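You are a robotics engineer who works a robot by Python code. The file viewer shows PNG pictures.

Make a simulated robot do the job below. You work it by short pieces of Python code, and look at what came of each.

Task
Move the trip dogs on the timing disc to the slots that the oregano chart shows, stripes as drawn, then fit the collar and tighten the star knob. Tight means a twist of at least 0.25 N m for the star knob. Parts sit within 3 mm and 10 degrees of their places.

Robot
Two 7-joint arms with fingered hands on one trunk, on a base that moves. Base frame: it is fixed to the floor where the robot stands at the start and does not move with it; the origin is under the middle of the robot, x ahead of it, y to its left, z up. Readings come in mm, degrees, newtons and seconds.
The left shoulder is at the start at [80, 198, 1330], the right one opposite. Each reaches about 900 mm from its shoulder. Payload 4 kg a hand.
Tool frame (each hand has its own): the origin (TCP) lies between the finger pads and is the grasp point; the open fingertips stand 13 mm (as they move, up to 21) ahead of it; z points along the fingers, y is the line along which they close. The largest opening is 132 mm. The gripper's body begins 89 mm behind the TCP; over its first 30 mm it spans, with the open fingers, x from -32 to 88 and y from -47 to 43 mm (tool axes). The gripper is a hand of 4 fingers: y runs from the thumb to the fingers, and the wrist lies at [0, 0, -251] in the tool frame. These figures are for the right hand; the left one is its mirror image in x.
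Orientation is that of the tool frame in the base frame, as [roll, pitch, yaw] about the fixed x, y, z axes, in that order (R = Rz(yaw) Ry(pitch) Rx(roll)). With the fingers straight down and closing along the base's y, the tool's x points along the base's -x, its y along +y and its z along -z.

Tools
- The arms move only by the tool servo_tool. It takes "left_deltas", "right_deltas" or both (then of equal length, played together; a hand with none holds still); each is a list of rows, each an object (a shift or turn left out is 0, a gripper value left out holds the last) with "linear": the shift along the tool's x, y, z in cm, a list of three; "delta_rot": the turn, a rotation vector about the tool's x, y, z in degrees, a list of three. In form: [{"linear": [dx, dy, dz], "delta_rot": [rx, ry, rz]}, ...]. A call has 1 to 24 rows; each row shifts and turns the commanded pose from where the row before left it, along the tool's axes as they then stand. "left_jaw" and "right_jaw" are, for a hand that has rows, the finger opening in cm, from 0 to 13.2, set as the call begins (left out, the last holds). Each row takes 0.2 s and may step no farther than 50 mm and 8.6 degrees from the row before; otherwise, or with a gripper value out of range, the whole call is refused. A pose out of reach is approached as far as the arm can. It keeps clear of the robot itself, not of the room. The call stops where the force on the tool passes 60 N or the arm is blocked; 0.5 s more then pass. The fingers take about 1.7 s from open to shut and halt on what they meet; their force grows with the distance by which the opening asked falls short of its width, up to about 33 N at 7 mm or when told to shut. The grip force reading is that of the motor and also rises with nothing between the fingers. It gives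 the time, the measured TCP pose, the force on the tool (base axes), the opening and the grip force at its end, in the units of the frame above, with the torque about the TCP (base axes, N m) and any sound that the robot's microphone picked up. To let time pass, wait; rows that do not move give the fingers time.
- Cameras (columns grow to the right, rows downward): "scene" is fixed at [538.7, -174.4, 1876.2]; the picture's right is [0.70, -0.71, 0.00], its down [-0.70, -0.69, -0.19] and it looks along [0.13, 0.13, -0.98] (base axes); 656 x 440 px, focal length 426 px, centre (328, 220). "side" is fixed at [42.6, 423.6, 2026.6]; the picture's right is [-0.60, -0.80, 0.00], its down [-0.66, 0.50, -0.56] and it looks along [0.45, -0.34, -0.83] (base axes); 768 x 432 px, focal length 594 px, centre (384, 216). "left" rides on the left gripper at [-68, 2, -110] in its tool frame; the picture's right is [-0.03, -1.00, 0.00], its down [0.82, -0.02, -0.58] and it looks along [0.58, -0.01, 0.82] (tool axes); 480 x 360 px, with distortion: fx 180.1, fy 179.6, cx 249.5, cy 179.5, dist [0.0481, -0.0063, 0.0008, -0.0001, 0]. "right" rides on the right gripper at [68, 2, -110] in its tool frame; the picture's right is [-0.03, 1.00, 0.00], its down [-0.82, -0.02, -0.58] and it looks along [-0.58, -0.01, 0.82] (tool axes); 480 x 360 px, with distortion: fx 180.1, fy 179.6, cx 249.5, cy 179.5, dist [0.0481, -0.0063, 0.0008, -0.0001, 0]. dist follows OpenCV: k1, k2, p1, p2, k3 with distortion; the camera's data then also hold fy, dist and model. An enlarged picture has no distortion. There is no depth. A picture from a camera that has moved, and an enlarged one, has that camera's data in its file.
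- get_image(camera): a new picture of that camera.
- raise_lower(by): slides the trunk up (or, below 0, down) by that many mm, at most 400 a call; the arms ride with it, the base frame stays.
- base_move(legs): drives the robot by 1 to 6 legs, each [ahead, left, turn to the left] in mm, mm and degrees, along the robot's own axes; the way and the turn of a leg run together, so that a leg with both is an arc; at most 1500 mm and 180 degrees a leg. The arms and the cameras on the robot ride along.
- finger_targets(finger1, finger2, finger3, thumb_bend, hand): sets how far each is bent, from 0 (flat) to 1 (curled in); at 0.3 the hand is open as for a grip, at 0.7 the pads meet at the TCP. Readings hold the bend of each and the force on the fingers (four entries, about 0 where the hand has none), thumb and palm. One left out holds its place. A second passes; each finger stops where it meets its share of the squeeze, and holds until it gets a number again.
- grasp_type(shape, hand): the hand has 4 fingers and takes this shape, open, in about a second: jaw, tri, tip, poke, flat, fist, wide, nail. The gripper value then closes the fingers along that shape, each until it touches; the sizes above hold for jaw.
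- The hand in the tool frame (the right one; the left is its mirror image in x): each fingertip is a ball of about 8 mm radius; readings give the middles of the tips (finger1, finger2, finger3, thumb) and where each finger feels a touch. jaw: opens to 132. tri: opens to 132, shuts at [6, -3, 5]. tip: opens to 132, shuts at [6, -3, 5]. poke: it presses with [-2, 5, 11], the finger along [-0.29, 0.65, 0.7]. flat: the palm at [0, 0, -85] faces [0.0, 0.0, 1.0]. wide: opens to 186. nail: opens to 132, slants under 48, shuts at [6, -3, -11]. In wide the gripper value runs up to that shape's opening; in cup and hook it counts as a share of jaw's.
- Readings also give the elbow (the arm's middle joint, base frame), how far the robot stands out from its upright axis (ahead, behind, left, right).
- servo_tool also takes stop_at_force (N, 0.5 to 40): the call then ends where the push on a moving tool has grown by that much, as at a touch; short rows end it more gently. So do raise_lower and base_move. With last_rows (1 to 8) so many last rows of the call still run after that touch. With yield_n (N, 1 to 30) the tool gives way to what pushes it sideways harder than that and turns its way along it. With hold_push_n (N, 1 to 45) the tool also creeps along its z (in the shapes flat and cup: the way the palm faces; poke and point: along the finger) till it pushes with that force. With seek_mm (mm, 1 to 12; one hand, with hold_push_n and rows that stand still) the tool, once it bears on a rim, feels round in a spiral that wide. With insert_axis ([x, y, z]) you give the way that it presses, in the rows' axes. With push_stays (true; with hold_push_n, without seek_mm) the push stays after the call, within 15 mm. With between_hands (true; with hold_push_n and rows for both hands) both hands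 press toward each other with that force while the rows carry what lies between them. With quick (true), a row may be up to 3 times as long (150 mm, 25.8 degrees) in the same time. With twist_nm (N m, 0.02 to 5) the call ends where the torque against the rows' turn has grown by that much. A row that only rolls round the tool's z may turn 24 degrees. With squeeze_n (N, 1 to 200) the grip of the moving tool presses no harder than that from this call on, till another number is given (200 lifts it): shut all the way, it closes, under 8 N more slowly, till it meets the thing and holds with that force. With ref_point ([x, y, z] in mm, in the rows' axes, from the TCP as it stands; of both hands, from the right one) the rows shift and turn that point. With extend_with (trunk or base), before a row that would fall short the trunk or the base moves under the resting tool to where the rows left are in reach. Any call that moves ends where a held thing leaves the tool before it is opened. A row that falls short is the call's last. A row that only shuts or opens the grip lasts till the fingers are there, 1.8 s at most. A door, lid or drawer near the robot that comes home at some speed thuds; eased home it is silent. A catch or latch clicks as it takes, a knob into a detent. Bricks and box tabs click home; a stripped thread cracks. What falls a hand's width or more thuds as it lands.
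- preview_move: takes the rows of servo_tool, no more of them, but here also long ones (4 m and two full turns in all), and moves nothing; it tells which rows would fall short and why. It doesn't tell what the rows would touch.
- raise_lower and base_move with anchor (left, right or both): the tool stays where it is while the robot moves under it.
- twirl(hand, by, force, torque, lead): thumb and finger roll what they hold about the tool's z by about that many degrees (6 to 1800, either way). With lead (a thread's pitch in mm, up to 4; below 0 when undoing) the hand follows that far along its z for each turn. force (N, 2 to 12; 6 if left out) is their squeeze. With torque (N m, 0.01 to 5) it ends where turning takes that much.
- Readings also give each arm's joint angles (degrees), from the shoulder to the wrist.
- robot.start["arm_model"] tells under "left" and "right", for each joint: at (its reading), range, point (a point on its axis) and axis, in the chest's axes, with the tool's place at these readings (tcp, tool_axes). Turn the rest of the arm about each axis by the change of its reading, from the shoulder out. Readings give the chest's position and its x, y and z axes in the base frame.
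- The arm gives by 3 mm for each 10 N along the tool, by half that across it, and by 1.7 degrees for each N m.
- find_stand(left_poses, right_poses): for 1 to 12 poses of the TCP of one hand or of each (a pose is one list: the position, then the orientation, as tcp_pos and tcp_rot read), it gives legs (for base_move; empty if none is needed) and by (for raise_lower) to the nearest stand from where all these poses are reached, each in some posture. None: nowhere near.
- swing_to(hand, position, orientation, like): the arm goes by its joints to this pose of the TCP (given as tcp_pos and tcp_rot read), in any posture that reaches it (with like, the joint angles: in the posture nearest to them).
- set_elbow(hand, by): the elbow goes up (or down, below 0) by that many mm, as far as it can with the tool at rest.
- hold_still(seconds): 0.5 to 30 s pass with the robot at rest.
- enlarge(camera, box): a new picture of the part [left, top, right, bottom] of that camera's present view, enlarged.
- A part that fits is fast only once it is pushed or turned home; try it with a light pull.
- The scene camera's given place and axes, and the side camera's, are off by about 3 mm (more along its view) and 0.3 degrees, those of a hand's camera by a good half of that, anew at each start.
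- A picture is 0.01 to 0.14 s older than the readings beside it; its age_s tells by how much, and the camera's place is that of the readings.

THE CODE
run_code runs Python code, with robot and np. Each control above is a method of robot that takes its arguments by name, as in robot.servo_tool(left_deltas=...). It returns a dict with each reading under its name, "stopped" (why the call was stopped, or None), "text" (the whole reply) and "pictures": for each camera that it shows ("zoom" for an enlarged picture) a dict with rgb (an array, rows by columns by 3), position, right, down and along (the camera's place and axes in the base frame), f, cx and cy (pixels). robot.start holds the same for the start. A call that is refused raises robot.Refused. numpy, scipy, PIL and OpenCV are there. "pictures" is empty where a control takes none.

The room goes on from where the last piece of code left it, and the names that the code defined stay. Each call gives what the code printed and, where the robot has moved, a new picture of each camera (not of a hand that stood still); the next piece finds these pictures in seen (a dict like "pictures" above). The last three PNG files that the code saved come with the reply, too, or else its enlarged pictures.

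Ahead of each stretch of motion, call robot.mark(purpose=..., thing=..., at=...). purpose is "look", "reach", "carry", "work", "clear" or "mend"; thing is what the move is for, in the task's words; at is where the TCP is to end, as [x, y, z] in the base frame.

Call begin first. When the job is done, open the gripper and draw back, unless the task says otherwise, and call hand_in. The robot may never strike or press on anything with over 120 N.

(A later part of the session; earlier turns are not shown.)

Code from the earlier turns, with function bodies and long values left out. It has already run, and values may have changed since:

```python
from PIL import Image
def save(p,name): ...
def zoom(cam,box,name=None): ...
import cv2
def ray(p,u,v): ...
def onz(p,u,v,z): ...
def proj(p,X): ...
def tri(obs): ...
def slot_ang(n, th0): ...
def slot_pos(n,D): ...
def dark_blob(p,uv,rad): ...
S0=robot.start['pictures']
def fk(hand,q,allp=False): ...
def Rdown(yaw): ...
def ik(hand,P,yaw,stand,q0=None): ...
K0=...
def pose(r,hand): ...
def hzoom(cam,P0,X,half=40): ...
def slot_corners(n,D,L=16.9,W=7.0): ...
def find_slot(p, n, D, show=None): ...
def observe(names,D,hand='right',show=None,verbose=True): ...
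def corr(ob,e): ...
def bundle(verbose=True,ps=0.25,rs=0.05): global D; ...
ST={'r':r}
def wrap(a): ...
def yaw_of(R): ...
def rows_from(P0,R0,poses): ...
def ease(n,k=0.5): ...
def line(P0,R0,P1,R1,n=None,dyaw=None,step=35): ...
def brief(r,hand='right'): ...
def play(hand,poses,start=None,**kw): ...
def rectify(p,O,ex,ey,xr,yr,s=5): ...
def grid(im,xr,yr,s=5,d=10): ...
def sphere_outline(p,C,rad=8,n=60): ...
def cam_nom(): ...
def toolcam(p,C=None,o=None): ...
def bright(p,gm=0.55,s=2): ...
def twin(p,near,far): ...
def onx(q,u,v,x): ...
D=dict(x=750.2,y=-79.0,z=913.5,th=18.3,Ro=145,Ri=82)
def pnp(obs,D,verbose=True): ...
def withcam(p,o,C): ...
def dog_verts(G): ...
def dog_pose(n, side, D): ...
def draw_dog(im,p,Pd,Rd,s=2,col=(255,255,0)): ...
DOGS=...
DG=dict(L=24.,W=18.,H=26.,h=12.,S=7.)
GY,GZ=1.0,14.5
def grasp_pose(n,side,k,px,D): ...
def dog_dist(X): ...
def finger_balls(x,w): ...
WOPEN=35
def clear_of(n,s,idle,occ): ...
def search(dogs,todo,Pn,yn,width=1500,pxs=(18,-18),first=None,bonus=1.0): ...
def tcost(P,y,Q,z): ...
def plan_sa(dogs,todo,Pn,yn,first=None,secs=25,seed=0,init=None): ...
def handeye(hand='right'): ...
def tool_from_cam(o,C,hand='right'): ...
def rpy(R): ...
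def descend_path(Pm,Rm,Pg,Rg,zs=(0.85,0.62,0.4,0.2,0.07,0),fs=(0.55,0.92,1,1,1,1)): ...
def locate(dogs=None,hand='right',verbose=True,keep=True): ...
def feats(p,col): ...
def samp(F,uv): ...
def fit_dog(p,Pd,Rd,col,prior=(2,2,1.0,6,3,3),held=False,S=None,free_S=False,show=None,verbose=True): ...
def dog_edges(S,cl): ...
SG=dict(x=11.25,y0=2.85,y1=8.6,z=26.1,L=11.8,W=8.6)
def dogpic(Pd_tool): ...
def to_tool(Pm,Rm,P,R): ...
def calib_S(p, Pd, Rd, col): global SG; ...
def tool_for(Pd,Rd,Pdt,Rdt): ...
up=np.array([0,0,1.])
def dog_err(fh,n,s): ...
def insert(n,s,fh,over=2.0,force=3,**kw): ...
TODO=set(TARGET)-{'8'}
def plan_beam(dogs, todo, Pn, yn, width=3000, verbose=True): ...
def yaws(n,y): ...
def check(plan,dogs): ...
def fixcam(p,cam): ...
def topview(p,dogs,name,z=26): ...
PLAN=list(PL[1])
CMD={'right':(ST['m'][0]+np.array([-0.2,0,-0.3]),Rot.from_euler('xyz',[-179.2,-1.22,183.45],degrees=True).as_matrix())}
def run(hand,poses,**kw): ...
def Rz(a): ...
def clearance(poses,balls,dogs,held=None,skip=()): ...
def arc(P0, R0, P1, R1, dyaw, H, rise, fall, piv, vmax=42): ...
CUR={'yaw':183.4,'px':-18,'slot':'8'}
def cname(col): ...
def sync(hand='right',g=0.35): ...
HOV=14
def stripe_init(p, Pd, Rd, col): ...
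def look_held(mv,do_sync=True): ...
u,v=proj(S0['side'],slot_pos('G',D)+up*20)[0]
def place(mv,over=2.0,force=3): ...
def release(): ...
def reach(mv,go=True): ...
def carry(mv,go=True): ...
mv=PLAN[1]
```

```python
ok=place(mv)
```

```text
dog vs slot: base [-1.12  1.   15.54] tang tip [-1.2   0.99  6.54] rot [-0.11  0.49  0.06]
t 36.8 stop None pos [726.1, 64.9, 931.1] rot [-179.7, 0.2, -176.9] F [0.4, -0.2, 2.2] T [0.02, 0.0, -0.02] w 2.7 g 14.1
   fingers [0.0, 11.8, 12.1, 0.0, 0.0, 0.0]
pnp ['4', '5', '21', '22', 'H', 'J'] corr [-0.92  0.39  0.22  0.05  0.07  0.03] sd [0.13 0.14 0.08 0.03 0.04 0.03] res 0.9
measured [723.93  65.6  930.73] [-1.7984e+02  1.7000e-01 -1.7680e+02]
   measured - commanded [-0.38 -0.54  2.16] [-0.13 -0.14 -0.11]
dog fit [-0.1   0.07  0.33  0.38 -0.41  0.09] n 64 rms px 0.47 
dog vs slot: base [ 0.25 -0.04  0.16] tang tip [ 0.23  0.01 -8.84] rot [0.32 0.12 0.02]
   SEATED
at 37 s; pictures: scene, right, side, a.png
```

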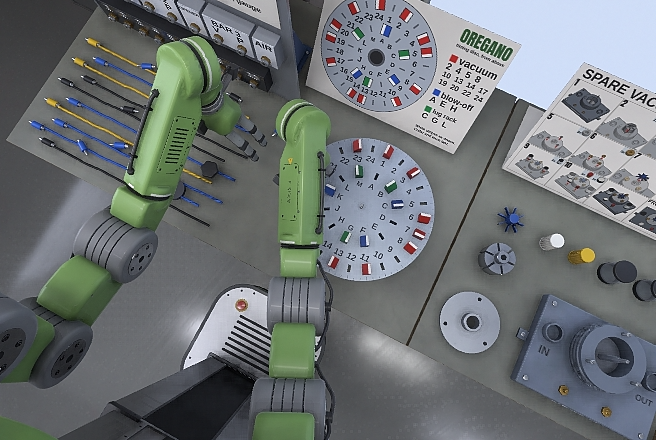

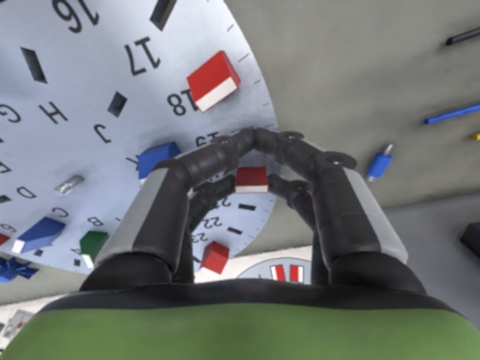

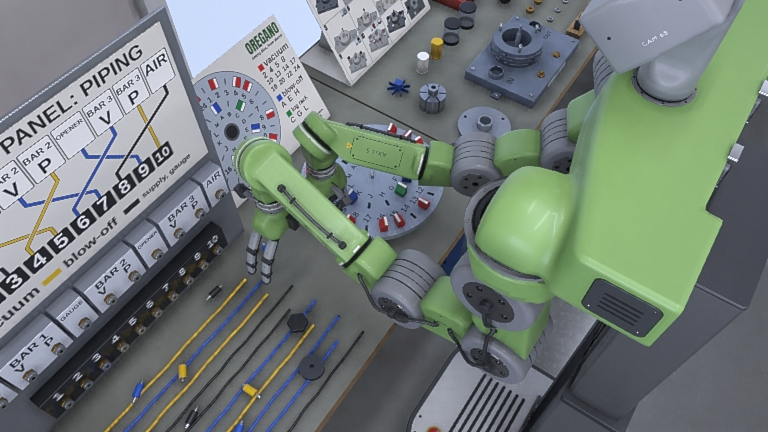

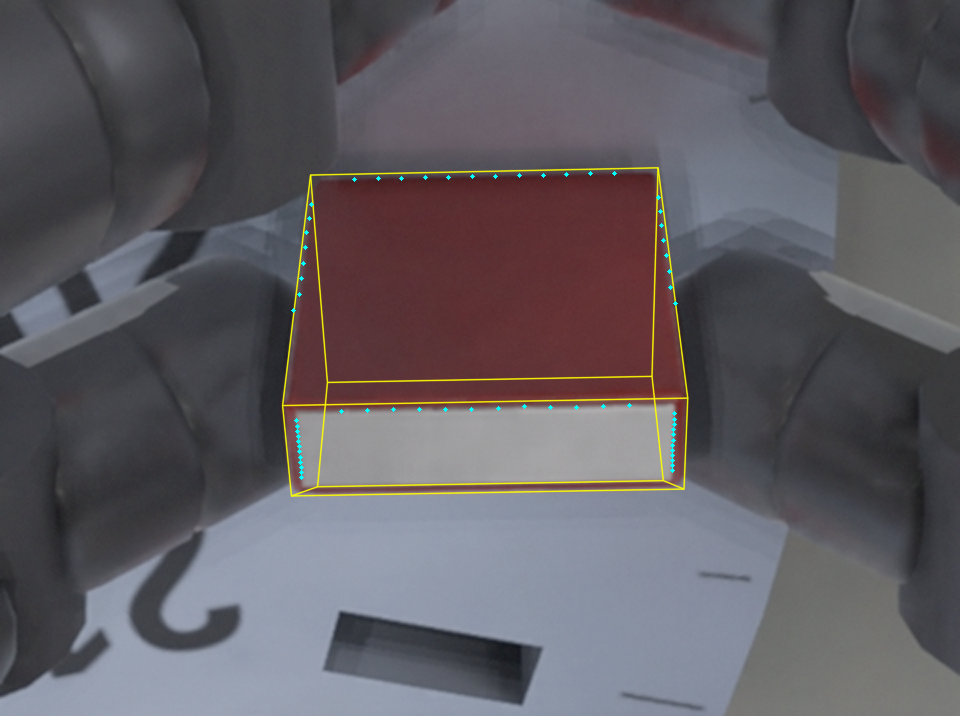

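```python
CMD['right']=(np.array([*CMD['right'][0][:2],ST['m'][0][2]-0.8]),CMD['right'][1])
def carry(mv,go=True):
    src,s,dst,s2,k,px,ya,yb=mv; P0,R0=CMD['right']; Pdt,Rdt=CUR['dog']
    Pdh=Pdt.copy(); Pdh[1]*=0.4
    P1,y1=grasp_pose(dst,s2,k,px,D); R1=Rdown(y1); dy=yb-ya; dy+=wrap(yaw_of(R1)-yaw_of(R0)-dy)
    off=Pdh+Rdt@[0,GY,GZ]-[px,0,5]; P1=P1-R1@(off*[1,1,0])
    others={m:v for m,v in DOGS.items() if m!=src}
    balls=np.vstack([finger_balls(px,20),finger_balls(-px,0),finger_balls(-px,20)])
    for H in (22,28,34,40,44,48):
        rise=(5,15) if H<34 else (7,22) if H<40 else (8,26)
        fall=(HOV,) if H<28 else (21,HOV)
        poses=arc(P0,R0,P1,R1,dy,H,rise,fall,np.array([px,0,0.]))
        c=clearance(poses[1:],balls,others,held=(Pdh,Rdt))
        if c[0]>5.5: break
    print('carry',src,'->',dst,'rows',len(poses),'H',H,'clear',np.round(c[0],1),c[1])
    assert c[0]>4
    pv=robot.preview_move(right_deltas=rows_from(P0,R0,poses))['text']; assert pv.startswith('every row'),pv
    if not go: return
    t0=ST['r']['t']
    r=robot.servo_tool(right_deltas=[{},{},{}],right_jaw=0,squeeze_n=14) if CUR.get('slow') else robot.servo_tool(right_deltas=[{'linear':[0,0,0.002]}]*3,right_jaw=0,squeeze_n=14)
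    ST['r']=r; ff=r['right_finger forces']
    print('   pinched: fingers',ff,'F',r['right_force'],'took',round(r['t']-t0,1))
    assert (min(ff[1],ff[2]) if px<0 else min(ff[0],ff[4]))>3
    robot.mark(purpose='carry',thing=f"{cname(CUR['col'])} trip dog from slot {src} to slot {dst}",at=P1.round().tolist())
    r=run('right',poses); print('   fingers',r['right_finger forces'])
    assert r['stopped'] is None
    del DOGS[src]; CUR.update(yaw=yb,slot=dst,dog=(Pdh,Rdt))
    return look_held(mv)
def place2(mv):
    ok=place(mv)
    if not ST['r']['stopped']: CMD['right']=(np.array([*CMD['right'][0][:2],max(CMD['right'][0][2],ST['m'][0][2]-0.8)]),CMD['right'][1])
    return ok
def do(mv):
    print('=====',mv)
    if not reach(mv): print('CHECK GRASP'); return False
    base,tip,rot=carry(mv)
    if CUR['fh'][3]>0.7 or np.abs(tip[:2]).max()>3 or np.abs(rot).max()>3.5 or base[2]<11: print('CHECK HOLD'); return False
    return place2(mv)
ok=do(PLAN[2])
```

```text
===== ('18', -1, '19', -1, -1, -18, 213.4, 198.4)
reach 18 rows 10 H 30 clear 6.0 18 5.0 20
released, opening 34.4 None
t 40.3 stop None pos [658.5, 32.1, 932.2] rot [-179.8, -0.1, -146.8] F [0.0, 0.0, -0.7] T [0.02, -0.01, 0.0] w 34.3 g 0.1
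pnp ['2', '17', '19', '21', '22', 'H'] corr [-0.38  0.88  0.51 -0.04  0.07 -0.04] sd [0.05 0.1  0.09 0.03 0.02 0.02] res 1.3
measured [657.88  32.43 931.37] [-1.7984e+02 -5.0000e-02 -1.4691e+02]
   measured - commanded [-0.23 -1.16 -0.57] [-0.16 -0.05 -0.29]
dog fit [-0.03 -0.11  0.18 -0.03  0.14  0.08] n 79 rms px 0.27 
   dog off the pinch by [-0.83  0.95 -0.58]
carry 18 -> 19 rows 6 H 22 clear 16.8 20
   pinched: fingers [0.0, 12.1, 11.6, 0.1, 0.0, 0.0] F [0.2, 0.5, -0.1] took 1.9
t 44.0 stop None pos [690.1, 52.4, 945.7] rot [-180.0, 0.2, -161.4] F [0.0, 0.6, 0.3] T [-0.03, 0.0, -0.03] w 2.9 g 14.3
   fingers [0.0, 12.0, 12.1, 0.1, 0.0, 0.0]
pnp ['4', '17', '21', '22', 'H', 'J'] corr [ 0.23  1.29  0.16  0.02 -0.08 -0.09] sd [0.08 0.1  0.11 0.03 0.03 0.02] res 0.8
measured [689.74  53.4  945.03] [-1.7996e+02  6.0000e-02 -1.6136e+02]
   measured - commanded [ 0.19 -0.1  -0.9 ] [-0.02 -0.07  0.26]
dog fit [-0.06 -0.83  0.92  0.19  0.34  0.16] n 73 rms px 0.5 
   dog moved in the fingers by [ 0.2  -0.37  1.34] [0.2 0.3 0.2]
dog vs slot: base [ 0.18 -0.14 15.03] tang tip [ 0.11 -0.09  6.03] rot [0.3  0.45 0.72]
dog vs slot: base [ 0.18 -0.14 15.03] tang tip [ 0.11 -0.09  6.03] rot [0.3  0.45 0.72]
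t 45.9 stop stopped in row 5 (right hand): the force on the tool changed by as much as was asked; the commanded pose now lies on the row's line, as far along as the tool got pos [690.5, 54.1, 929.7] rot [-179.9, 0.1, -162.4] F [-0.1, -0.2, -0.1] T [0.02, 0.02, 0.0] w 3.5 g 14.0
   fingers [0.0, 12.6, 12.6, 0.1, 0.0, 0.1]
pnp ['4', '17', '21', '22', 'H', 'J'] corr [ 0.67 -0.62  0.09  0.01  0.04 -0.05] sd [0.06 0.08 0.09 0.03 0.03 0.02] res 0.8
measured [689.76  54.25 930.11] [-1.7992e+02  2.0000e-02 -1.6235e+02]
   measured - commanded [0.15 0.42 0.3 ] [-0.07 -0.03 -0.06]
dog fit [ 0.06 -0.02  0.2   0.01 -0.14 -0.29] n 74 rms px 0.61 
dog vs slot: base [-0.22  0.11  0.29] tang tip [-0.26  0.15 -8.71] rot [ 0.26  0.27 -0.57]
   SEATED
at 46 s; pictures: scene, right, side, b.png, a.png
```

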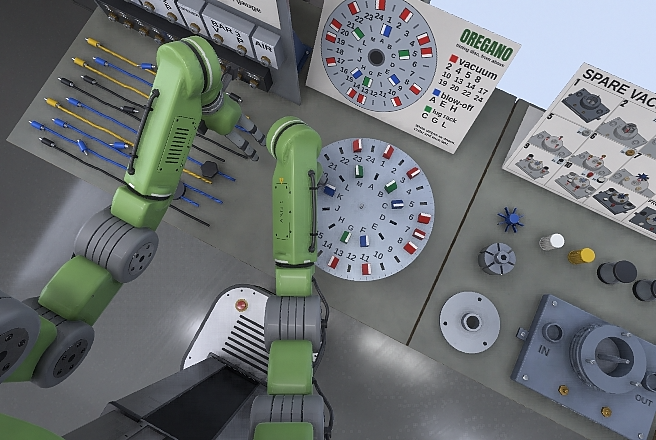

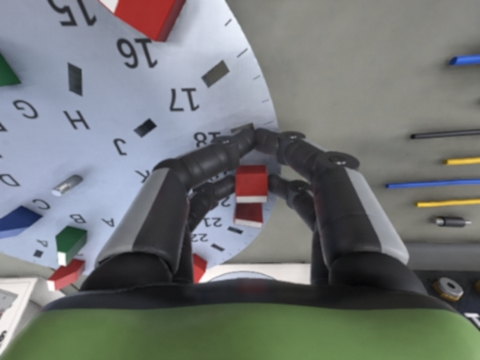

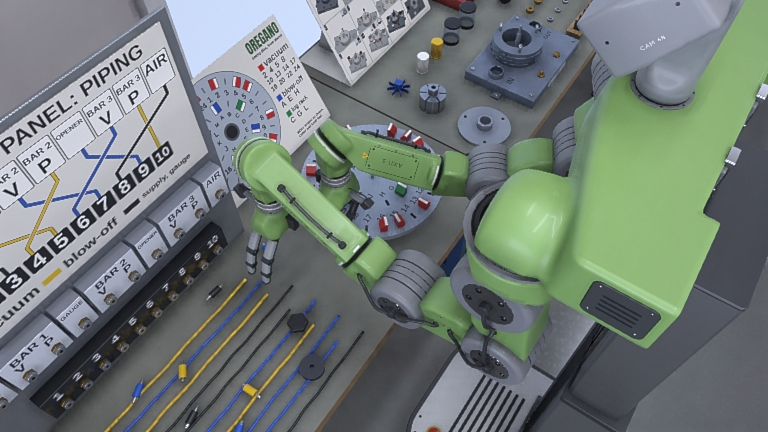

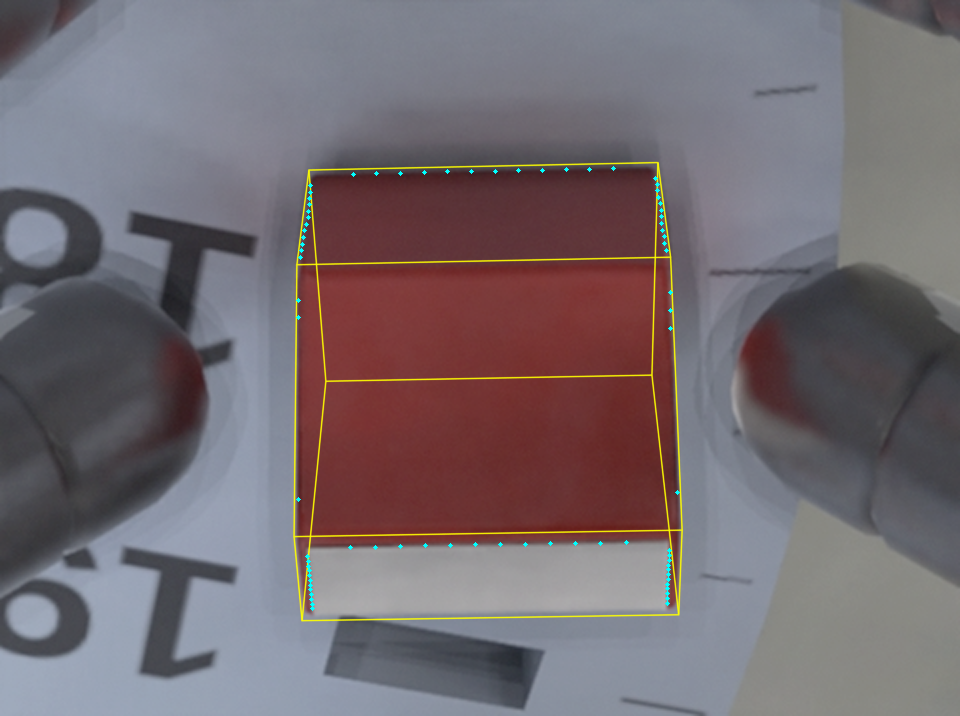

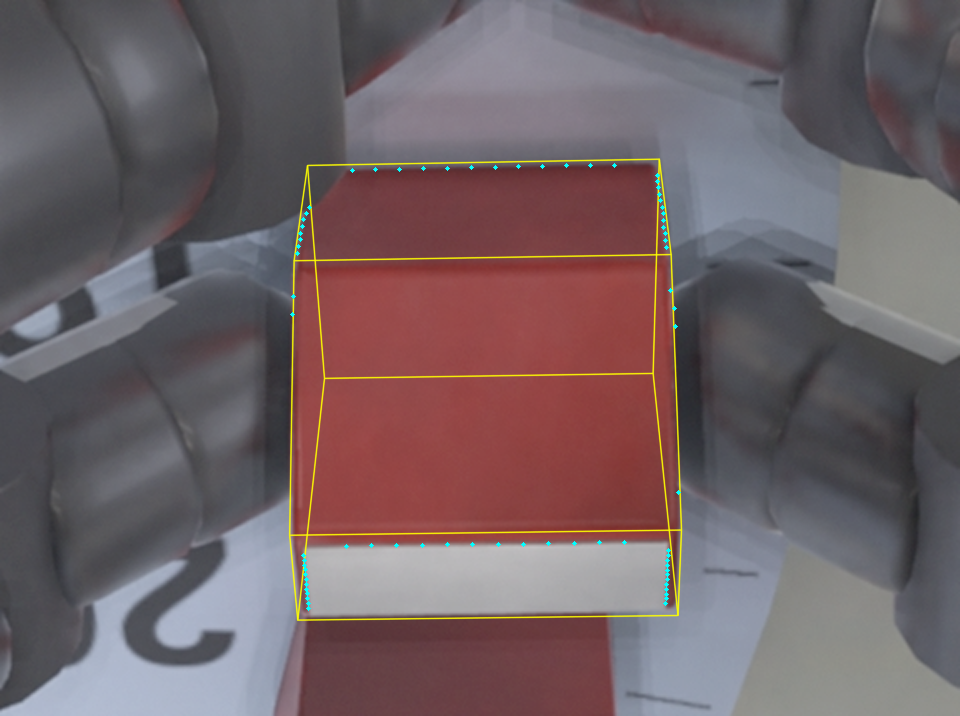

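```python
mv=PLAN[3]
if reach(mv): e=carry(mv)
```

```text
reach 16 rows 12 H 30 clear 6.0 16 2.7 K
released, opening 34.3 None
t 49.7 stop None pos [630.8, 1.6, 932.1] rot [179.9, 0.0, -116.7] F [-0.3, -0.5, 1.2] T [-0.01, 0.0, -0.03] w 34.6 g 0.1
pnp ['17', '18', '24', 'A', 'H'] corr [-1.05  0.25  0.82 -0.02  0.12 -0.13] sd [0.06 0.16 0.12 0.06 0.02 0.03] res 0.6
measured [629.93   1.11 931.78] [ 1.7992e+02 -4.0000e-02 -1.1671e+02]
   measured - commanded [-0.14 -0.92 -0.15] [ 0.    0.09 -0.09]
dog fit [-0.    0.04  0.21  0.65  0.13 -0.07] n 78 rms px 0.42 
   dog off the pinch by [-0.89  0.26 -0.14]
carry 16 -> 17 rows 6 H 22 clear 19.1 15
   pinched: fingers [0.1, 0.1, 0.0, 0.0, 0.2, 0.0] F [-0.9, 0.3, -0.5] took 1.5
Traceback (most recent call last):
  File "code49", line 3, in <module>
    if reach(mv): e=carry(mv)
                    ~~~~~^^^^
  File "code48", line 24, in carry
    assert (min(ff[1],ff[2]) if px<0 else min(ff[0],ff[4]))>3
           ^^^^^^^^^^^^^^^^^^^^^^^^^^^^^^^^^^^^^^^^^^^^^^^^^^
AssertionError
at 51 s; pictures: scene, right, side, b.png
```

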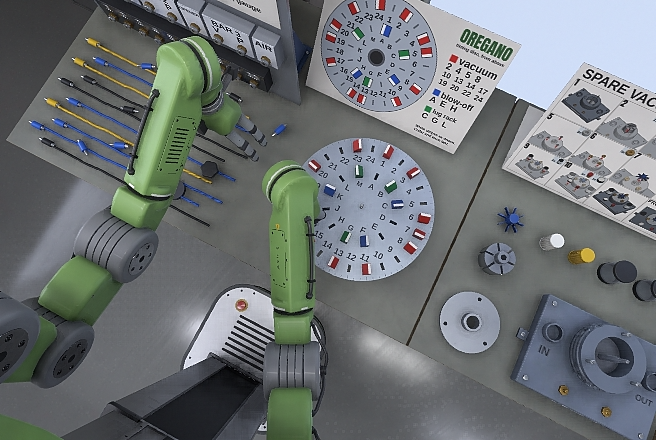

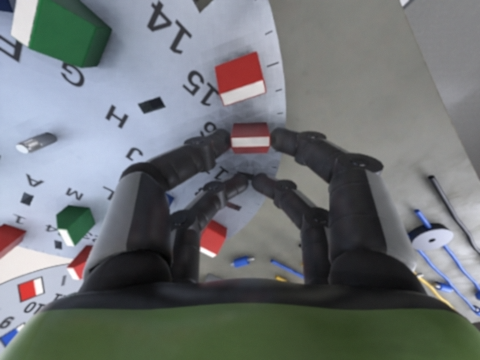

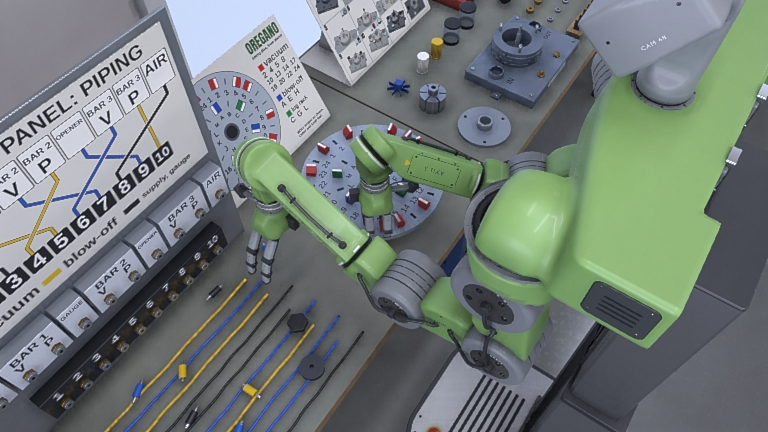

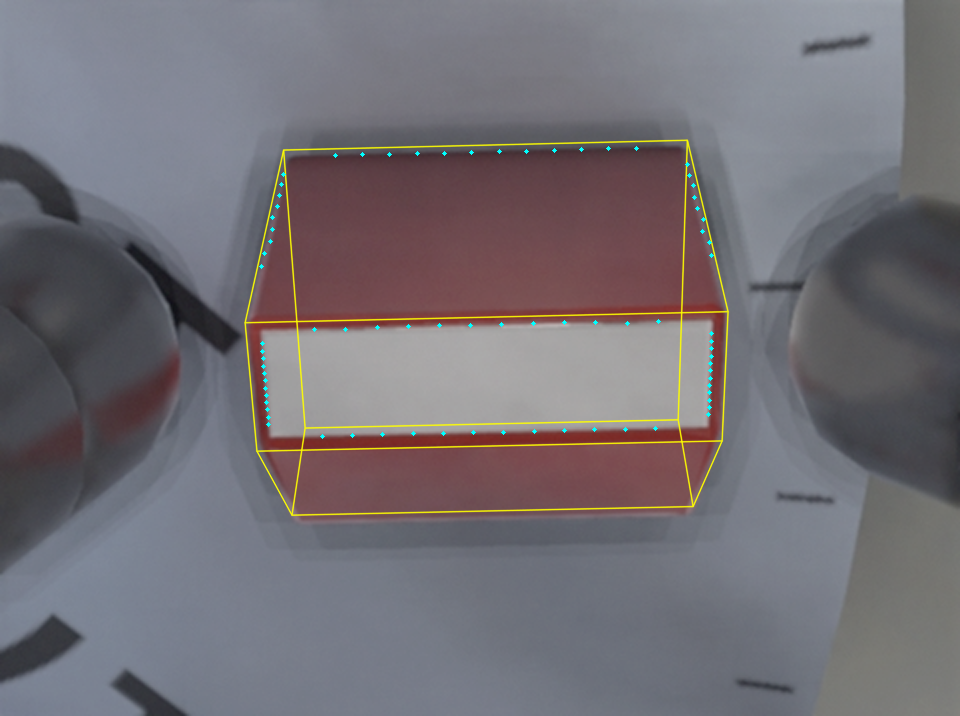

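```python
print({k:v for k,v in ST['r'].items() if k.startswith('right') or k=='stopped'})
p=zoom('right',[190,105,310,205]); Image.fromarray(bright(p,0.7)).save('a.png')
r=robot.hold_still(seconds=0.5); ST['r']=r
print({k:v for k,v in r.items() if k.startswith('right') or k=='stopped'})
```

```text
{'stopped': None, 'right_tcp_pos': [630.9, 1.8, 932.2], 'right_tcp_rot': [179.9, 0.0, -116.7], 'right_force': [-0.9, 0.3, -0.5], 'right_mean force': [0.16, -0.14, 0.11], 'right_ft_torque': [0.04, 0.0, 0.01], 'right_width': 15.9, 'right_grasp_force': 0.2, 'right_shape': 'tip', 'right_bend': [0.63, 0.7, 0.69, 0.63], 'right_finger forces': [0.1, 0.1, 0.0, 0.0, 0.2, 0.0], 'right_fingertips': [[18.5, 19.7, 5.2], [-17.4, 6.7, 6.0], [-17.8, -9.0, 6.5], [17.5, -19.9, 5.1]], 'right_joint angles': [-27.9, -13.2, 54.6, 66.5, 127.7, 137.7, 20.4], 'right_elbow': [417.4, -216.5, 1125.1], "right joints allow a turn about the tool's z of": [170.0, -200.0]}
{'stopped': None, 'right_tcp_pos': [631.0, 1.8, 932.4], 'right_tcp_rot': [179.9, 0.0, -116.7], 'right_force': [-1.2, -0.2, -0.4], 'right_mean force': [-0.3, 0.12, -0.05], 'right_ft_torque': [0.0, 0.01, 0.0], 'right_width': 12.4, 'right_grasp_force': 12.0, 'right_shape': 'tip', 'right_bend': [0.63, 0.71, 0.7, 0.64], 'right_finger forces': [1.3, 0.0, 0.0, 0.1, 1.3, 0.1], 'right_fingertips': [[18.2, 19.8, 4.9], [-17.2, 5.8, 4.2], [-18.7, -7.5, 6.1], [18.2, -18.7, 5.0]], 'right_touch': [[17.9, 12.0, 5.0], None, None, [18.5, -12.4, 4.9]], 'right_joint angles': [-27.9, -13.2, 54.6, 66.5, 127.7, 137.7, 20.4], 'right_elbow': [417.4, -216.5, 1125.1]}
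at 52 s; pictures: scene, right, side, a.png
```

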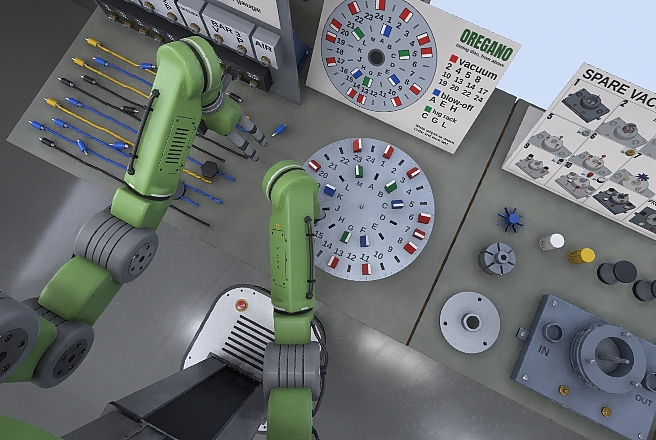

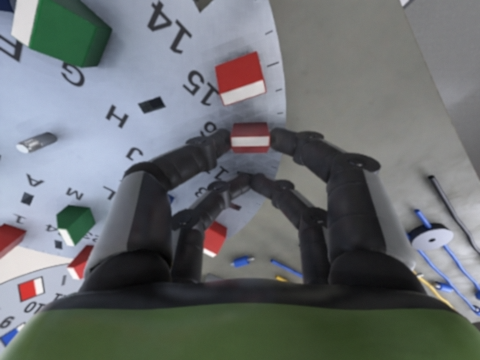

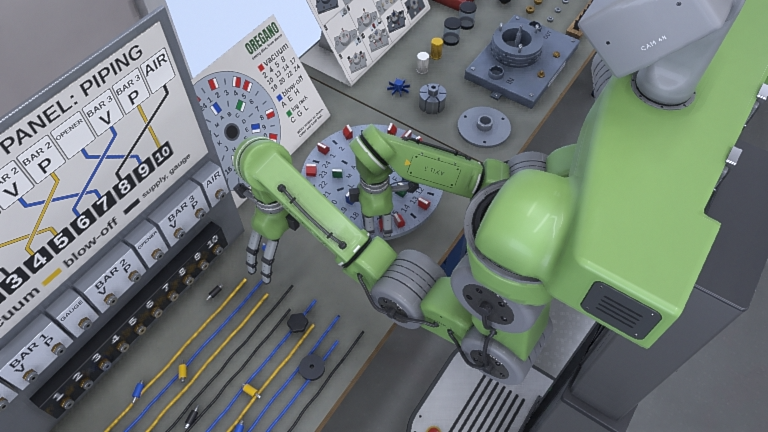

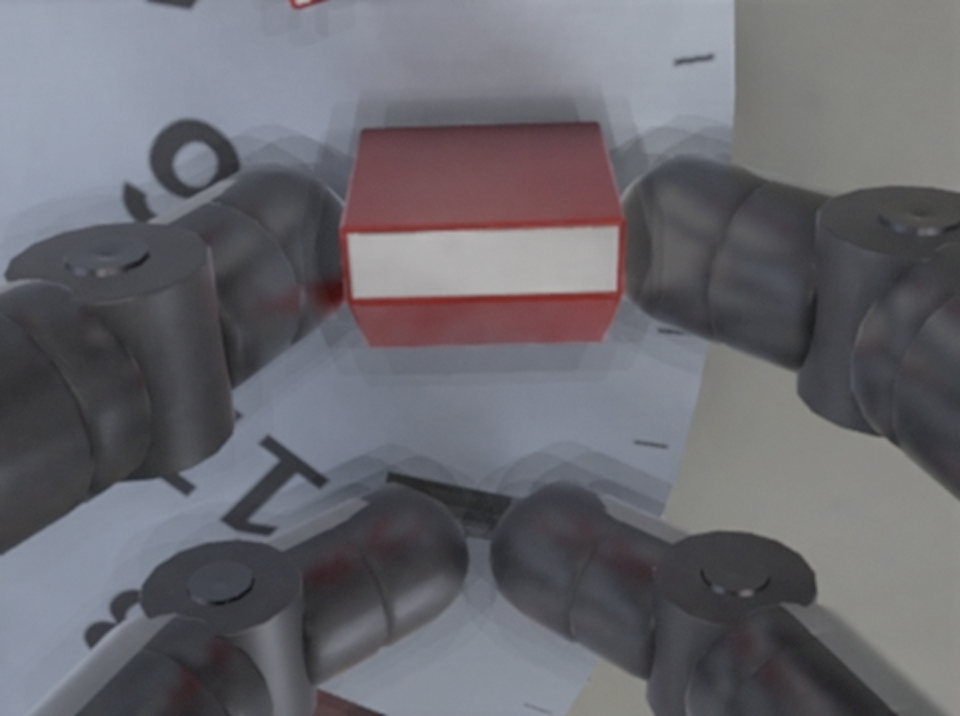

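```python
r=robot.servo_tool(right_deltas=[{}],right_jaw=0,squeeze_n=14); ST['r']=r
print(r['t'],{k:v for k,v in r.items() if k.startswith('right') and 'joint' not in k or k=='stopped'})
```

```text
52.2 {'stopped': None, 'right_tcp_pos': [630.9, 1.8, 932.2], 'right_tcp_rot': [179.9, 0.0, -116.7], 'right_force': [0.3, 0.5, 0.5], 'right_mean force': [0.1, 0.03, -0.27], 'right_ft_torque': [-0.01, 0.0, 0.01], 'right_width': 13.8, 'right_grasp_force': 14.0, 'right_shape': 'tip', 'right_bend': [0.65, 0.71, 0.71, 0.63], 'right_finger forces': [12.0, 0.1, 0.0, 0.0, 12.1, 0.0], 'right_fingertips': [[17.9, 17.2, 4.0], [-17.9, 4.7, 4.7], [-18.0, -6.7, 4.4], [17.7, -16.9, 4.2]], 'right_touch': [[17.9, 12.1, 4.6], None, None, [18.0, -11.6, 4.4]], 'right_elbow': [417.4, -216.5, 1125.1]}
at 52 s; pictures: scene, side
```

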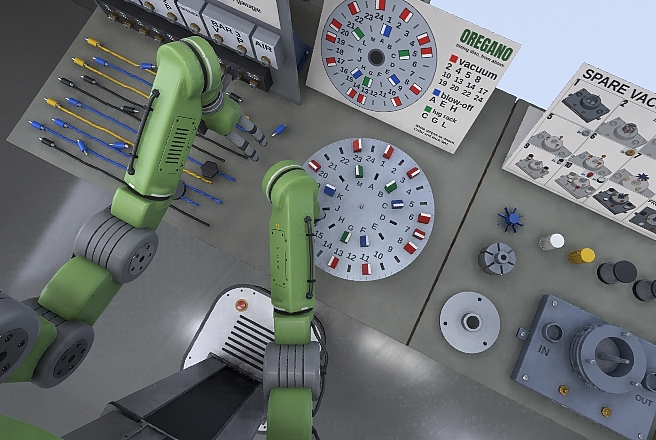

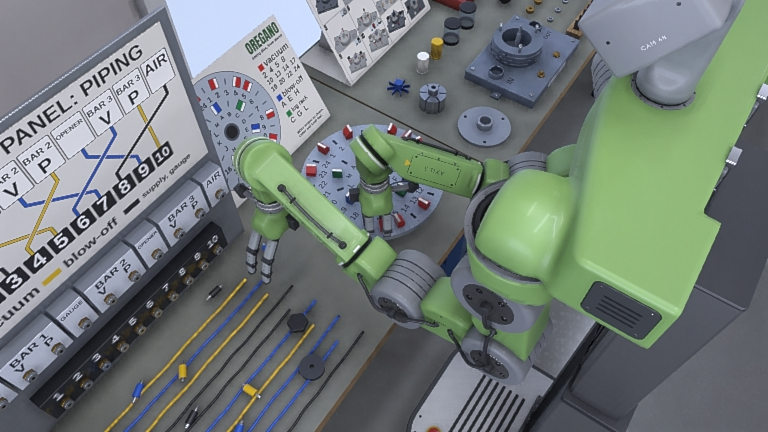

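```python
def pinch(px):
    t0=ST['r']['t']
    for i in range(4):
        ff=ST['r']['right_finger forces']
        if (min(ff[1],ff[2]) if px<0 else min(ff[0],ff[4]))>7: print('   pinched: fingers',ff,'F',ST['r']['right_force'],'took',round(ST['r']['t']-t0,1),i); return
        ST['r']=robot.servo_tool(right_deltas=[{}],right_jaw=0,squeeze_n=14)
    raise Exception('no grip')
def carry(mv,go=True):
    src,s,dst,s2,k,px,ya,yb=mv; P0,R0=CMD['right']; Pdt,Rdt=CUR['dog']
    Pdh=Pdt.copy(); Pdh[1]*=0.4
    P1,y1=grasp_pose(dst,s2,k,px,D); R1=Rdown(y1); dy=yb-ya; dy+=wrap(yaw_of(R1)-yaw_of(R0)-dy)
    off=Pdh+Rdt@[0,GY,GZ]-[px,0,5]; P1=P1-R1@(off*[1,1,0])
    others={m:v for m,v in DOGS.items() if m!=src}
    balls=np.vstack([finger_balls(px,20),finger_balls(-px,0),finger_balls(-px,20)])
    for H in (22,28,34,40,44,48):
        rise=(5,15) if H<34 else (7,22) if H<40 else (8,26)
        fall=(HOV,) if H<28 else (21,HOV)
        poses=arc(P0,R0,P1,R1,dy,H,rise,fall,np.array([px,0,0.]))
        c=clearance(poses[1:],balls,others,held=(Pdh,Rdt))
        if c[0]>5.5: break
    print('carry',src,'->',dst,'rows',len(poses),'H',H,'clear',np.round(c[0],1),c[1])
    assert c[0]>4
    pv=robot.preview_move(right_deltas=rows_from(P0,R0,poses))['text']; assert pv.startswith('every row'),pv
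    if not go: return
    pinch(px)
    robot.mark(purpose='carry',thing=f"{cname(CUR['col'])} trip dog from slot {src} to slot {dst}",at=P1.round().tolist())
    r=run('right',poses); print('   fingers',r['right_finger forces'])
    assert r['stopped'] is None
    del DOGS[src]; CUR.update(yaw=yb,slot=dst,dog=(Pdh,Rdt))
    return look_held(mv)
def finish(mv):
    base,tip,rot=carry(mv)
    if CUR['fh'][3]>0.8 or np.abs(tip[:2]).max()>3 or np.abs(rot).max()>3.5 or base[2]<11: print('CHECK HOLD'); return False
    return place2(mv)
def do(mv):
    print('=====',mv)
    if not reach(mv): print('CHECK GRASP'); return False
    return finish(mv)
ok=finish(PLAN[3])
```

```text
carry 16 -> 17 rows 6 H 22 clear 19.1 15
   pinched: fingers [12.0, 0.1, 0.0, 0.0, 12.1, 0.0] F [0.3, 0.5, 0.5] took 0.0 0
t 54.0 stop None pos [652.9, 30.1, 945.3] rot [180.0, -0.1, -131.5] F [0.9, 0.3, -0.5] T [0.03, -0.01, -0.01] w 13.7 g 13.9
   fingers [12.0, 0.1, 0.1, 0.0, 11.9, 0.0]
pnp ['2', '16', 'A', 'H', 'J'] corr [-0.58 -0.62  1.26  0.07  0.03  0.01] sd [0.07 0.27 0.14 0.1  0.03 0.03] res 0.9
measured [654.    29.71 945.89] [ 1.7991e+02 -5.0000e-02 -1.3164e+02]
   measured - commanded [-0.47 -0.42 -0.04] [ 0.02  0.1  -0.02]
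dog fit [ 0.07  0.54  0.85  0.87 -0.83  0.07] n 78 rms px 0.41 
   dog moved in the fingers by [-0.34  0.28  0.96] [ 0.9 -0.8  0.1]
dog vs slot: base [-0.04  1.14 15.07] tang tip [0.1  1.28 6.07] rot [ 0.89 -0.84  0.13]
dog vs slot: base [-0.04  1.14 15.07] tang tip [0.1  1.28 6.07] rot [ 0.89 -0.84  0.13]
t 55.8 stop stopped in row 5 (right hand): the force on the tool changed by as much as was asked; the commanded pose now lies on the row's line, as far along as the tool got pos [655.5, 32.4, 931.8] rot [180.0, -0.2, -131.5] F [0.1, 0.4, -0.4] T [-0.03, 0.04, 0.0] w 13.8 g 14.3
   fingers [12.4, 0.1, 0.0, 0.0, 12.3, 0.0]
pnp ['16', 'A', 'H', 'J'] corr [-1.01 -0.31  0.59  0.06  0.09 -0.08] sd [0.07 0.23 0.12 0.1  0.04 0.03] res 0.8
measured [655.02  30.98 931.29] [ 1.7992e+02 -8.0000e-02 -1.3162e+02]
   measured - commanded [-0.18  0.13  0.3 ] [-0.01  0.1   0.14]
dog fit [-0.01  0.05  0.13  0.52 -0.03 -0.19] n 78 rms px 0.45 
dog vs slot: base [ 0.03 -0.29  0.6 ] tang tip [ 0.16 -0.07 -8.39] rot [ 1.44 -0.86 -0.03]
   SEATED
at 56 s; pictures: scene, right, side, a.png
```

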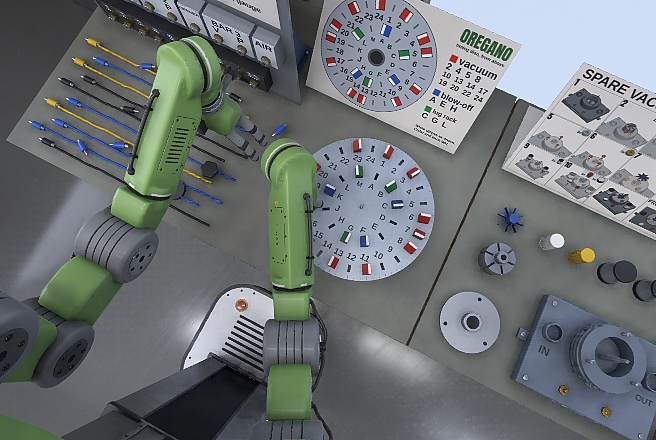

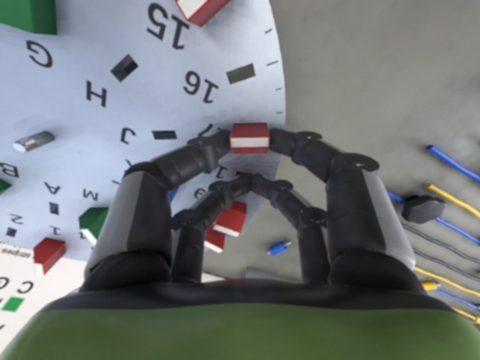

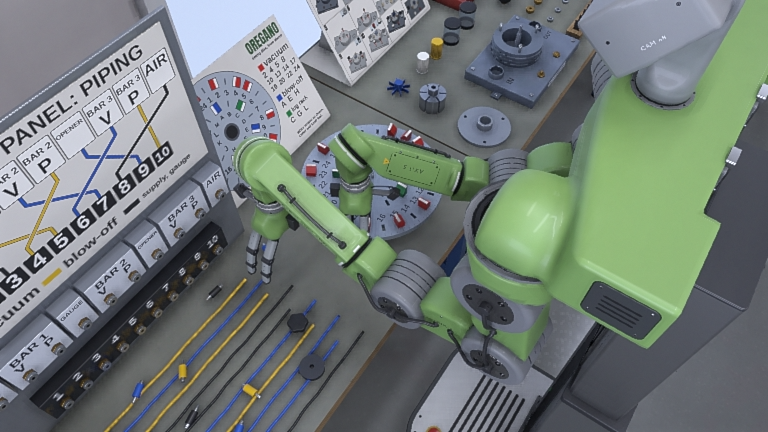

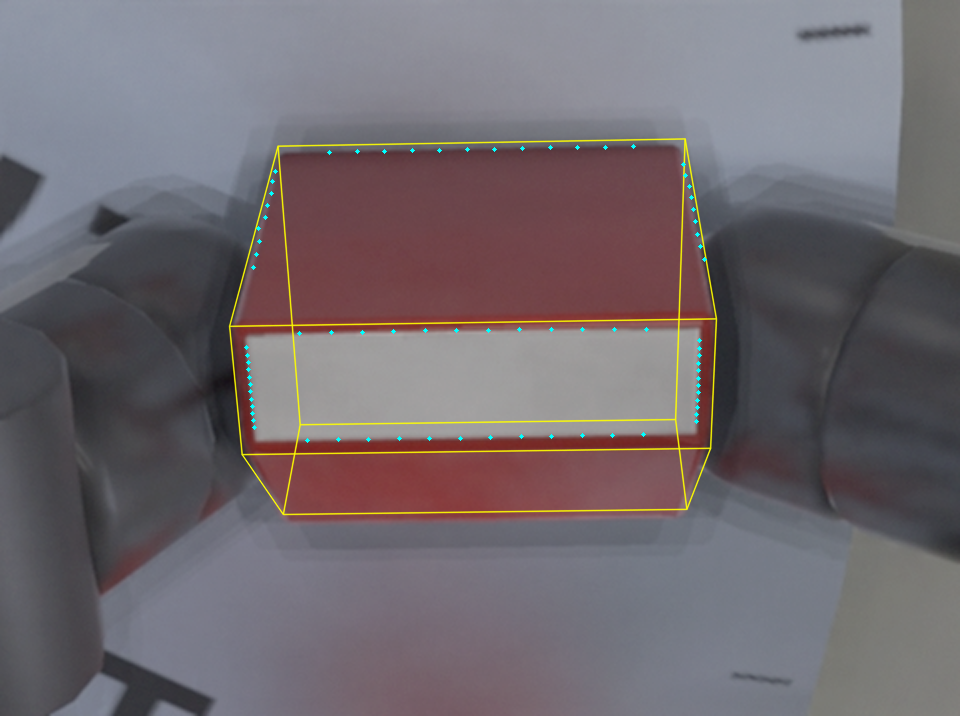

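```python
K0['r_knob']=withcam(zoom('right',[385,180,465,240],'a.png'),*ST['cam'])
K0['r_stud']=withcam(zoom('right',[0,110,80,170],'b.png'),*ST['cam'])
K0['l_both']=zoom('left',[160,120,260,195],'c.png')
K0['l_knob2']=zoom('left',[172,112,252,172]); K0['l_collar2']=zoom('left',[150,148,230,208])
print([ (k,v['position']) for k,v in K0.items()])
```

```text
[('left_knob', array([ 578.3,  193.5, 1096.6])), ('left_collar', array([ 578.3,  193.5, 1096.6])), ('scene_knob', array([ 538.7, -174.4, 1876.2])), ('side', array([  42.6,  423.6, 2026.6])), ('r_knob', array([ 610.2964468 ,  -17.55705331, 1040.6877738 ])), ('r_stud', array([ 610.2964468 ,  -17.55705331, 1040.6877738 ])), ('l_both', array([ 701.9,  238.4, 1150.8])), ('l_knob2', array([ 701.9,  238.4, 1150.8])), ('l_collar2', array([ 701.9,  238.4, 1150.8]))]
at 56 s; pictures: a.png, b.png, c.png
```

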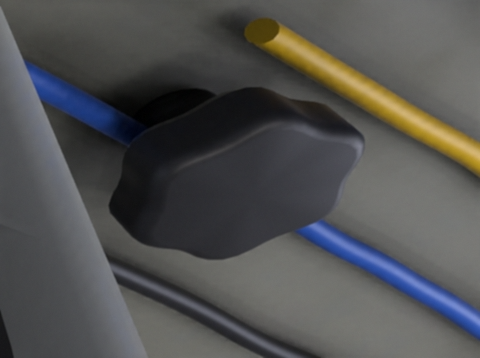

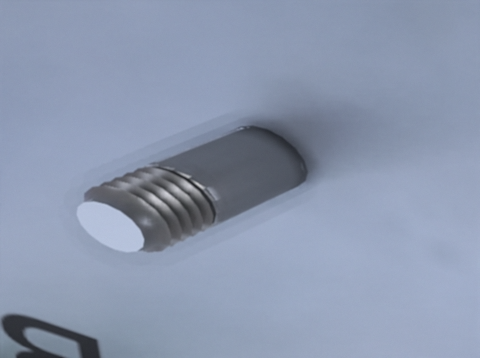

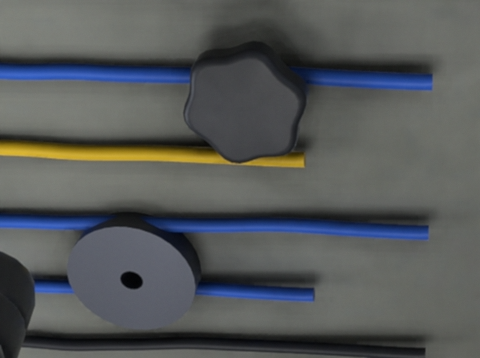

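```python
for i in (4,5):
    ok=do(PLAN[i])
    if not ok: break
```

```text
===== ('15', -1, '14', -1, -1, 18, 258.4, 273.4)
reach 15 rows 10 H 30 clear 6.0 15 5.4 17
released, opening 36.3 None
t 59.4 stop None pos [613.5, -31.2, 931.2] rot [-180.0, -0.1, -101.5] F [-0.1, -1.1, 0.1] T [-0.02, -0.02, 0.02] w 35.8 g 0.1
pnp ['14', '16', '18', 'H'] corr [-0.26 -0.92  0.33 -0.05  0.19  0.01] sd [0.2  0.12 0.14 0.05 0.09 0.03] res 0.8
measured [614.29 -31.46 931.53] [ 1.7990e+02 -1.7000e-01 -1.0149e+02]
   measured - commanded [ 0.41 -1.14 -0.4 ] [-0.14  0.13  0.13]
dog fit [ 0.01 -0.14  0.27 -0.24 -0.1  -0.07] n 78 rms px 0.49 
   dog off the pinch by [-1.05  0.66 -0.35]
carry 15 -> 14 rows 6 H 22 clear 16.9 13
   pinched: fingers [11.7, 0.1, 0.0, 0.0, 11.7, 0.1] F [-0.1, 0.6, 0.6] took 2.3 2
t 63.4 stop None pos [607.9, -67.7, 945.2] rot [-179.8, -0.3, -86.6] F [-0.1, -0.3, -0.3] T [0.0, 0.01, 0.07] w 12.9 g 13.8
   fingers [12.0, 0.0, 0.1, 0.1, 11.8, 0.0]
pnp ['15', '22'] corr [ 0.71 -0.83  0.08 -0.01 -0.   -0.03] sd [0.34 0.33 0.57 0.12 0.11 0.06] res 0.1
measured [607.73 -69.27 945.54] [-179.94   -0.28  -86.6 ]
   measured - commanded [ 1.18 -0.52 -0.39] [-0.28 -0.08  0.02]
dog fit [ 0.04 -0.61  0.93 -0.53  0.14  0.17] n 78 rms px 0.41 
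   dog moved in the fingers by [-0.27 -0.32  1.08] [-0.5  0.1  0.2]
dog vs slot: base [ 0.89 -1.09 15.14] tang tip [ 0.89 -1.19  6.14] rot [-0.64 -0.03  0.05]
dog vs slot: base [ 0.89 -1.09 15.14] tang tip [ 0.89 -1.19  6.14] rot [-0.64 -0.03  0.05]
t 65.2 stop stopped in row 5 (right hand): the force on the tool changed by as much as was asked; the commanded pose now lies on the row's line, as far along as the tool got pos [607.4, -66.8, 931.9] rot [-179.9, -0.3, -86.7] F [0.3, -0.6, 0.3] T [-0.01, 0.01, -0.02] w 12.8 g 14.6
   fingers [12.2, 0.0, 0.0, 0.0, 12.2, 0.0]
pnp ['22'] corr [-0.39  0.09 -0.49 -0.    0.01  0.01] sd [1.44 1.32 1.   0.12 0.12 0.12] res 0.0
measured [607.56 -68.61 929.86] [-179.89   -0.22  -86.56]
   measured - commanded [ 1.53 -0.79  0.3 ] [-0.17 -0.11  0.11]
dog fit [-0.06 -0.02  0.07  0.48  0.08  0.02] n 79 rms px 0.48 
dog vs slot: base [ 0.7  -0.3  -0.51] tang tip [ 0.7  -0.32 -9.51] rot [-0.1   0.01  0.12]
   SEATED
===== ('13', -1, '4', 1, -1, -18, 288.4, 243.4)
reach 13 rows 8 H 30 clear 6.0 13 3.1 G
released, opening 35.6 None
t 69.2 stop None pos [619.4, -139.3, 931.5] rot [-179.8, 0.1, -71.8] F [-0.3, 0.6, -0.4] T [0.02, 0.01, 0.0] w 35.6 g 0.0
pnp ['12', '16', '21', '22', 'E'] corr [-0.45 -0.18  0.64 -0.08 -0.05 -0.11] sd [0.1  0.07 0.09 0.02 0.03 0.02] res 1.6
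measured [ 619.38 -139.97  932.17] [-1.7984e+02  2.0000e-02 -7.1970e+01]
   measured - commanded [-0.46  0.02  0.23] [ 0.07 -0.15 -0.35]
dog fit [-0.31  0.    0.34 -0.12 -0.1  -0.05] n 78 rms px 0.36 
   dog off the pinch by [ 0.17 -0.3   0.24]
carry 13 -> 4 rows 12 H 44 clear 7.8 C
   pinched: fingers [0.1, 11.8, 11.9, 0.0, 0.0, 0.0] F [0.3, -0.5, -0.9] took 5.1 1
t 77.0 stop None pos [874.3, -157.8, 945.7] rot [179.7, -0.2, -116.2] F [0.4, -0.3, -0.4] T [0.0, 0.0, -0.01] w 4.4 g 13.6
   fingers [0.0, 11.8, 12.0, 0.0, 0.1, 0.0]
pnp ['2', 'D', 'E', 'L'] corr [-0.   -0.45  1.38 -0.   -0.   -0.04] sd [0.25 0.14 0.15 0.05 0.06 0.04] res 0.5
measured [ 873.57 -157.57  945.78] [ 1.7982e+02 -1.7000e-01 -1.1639e+02]
   measured - commanded [-0.48  0.53 -0.16] [-0.07  0.23  0.23]
dog fit [-0.01 -0.86  1.    0.54 -0.2  -0.3 ] n 75 rms px 0.54 
   dog moved in the fingers by [-0.12 -0.19  1.57] [ 0.5 -0.2 -0.3]
dog vs slot: base [-0.89  0.15 15.12] tang tip [-0.91  0.2   6.12] rot [0.35 0.14 0.28]
dog vs slot: base [-0.89  0.15 15.12] tang tip [-0.91  0.2   6.12] rot [0.35 0.14 0.28]
t 79.0 stop stopped in row 5 (right hand): the force on the tool changed by as much as was asked; the commanded pose now lies on the row's line, as far along as the tool got pos [874.8, -157.2, 930.8] rot [179.8, -0.1, -116.8] F [-0.9, -0.4, 1.6] T [-0.01, 0.01, 0.01] w 4.4 g 14.0
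   fingers [0.0, 12.6, 12.6, 0.0, 0.0, 0.1]
pnp ['2', 'D', 'L'] corr [-0.14 -0.49  0.52 -0.03  0.03  0.06] sd [0.3  0.13 0.21 0.06 0.07 0.05] res 0.7
measured [ 874.72 -157.76  930.71] [ 1.7984e+02 -9.0000e-02 -1.1687e+02]
   measured - commanded [0.2  0.69 0.3 ] [-0.    0.15 -0.  ]
dog fit [-0.12 -0.04  0.27 -0.23 -0.13  0.21] n 75 rms px 0.44 
dog vs slot: base [0.29 0.42 0.34] tang tip [ 0.29  0.45 -8.66] rot [ 0.2  -0.01  0.01]
   SEATED
at 79 s; pictures: scene, right, side, b.png, a.png
```

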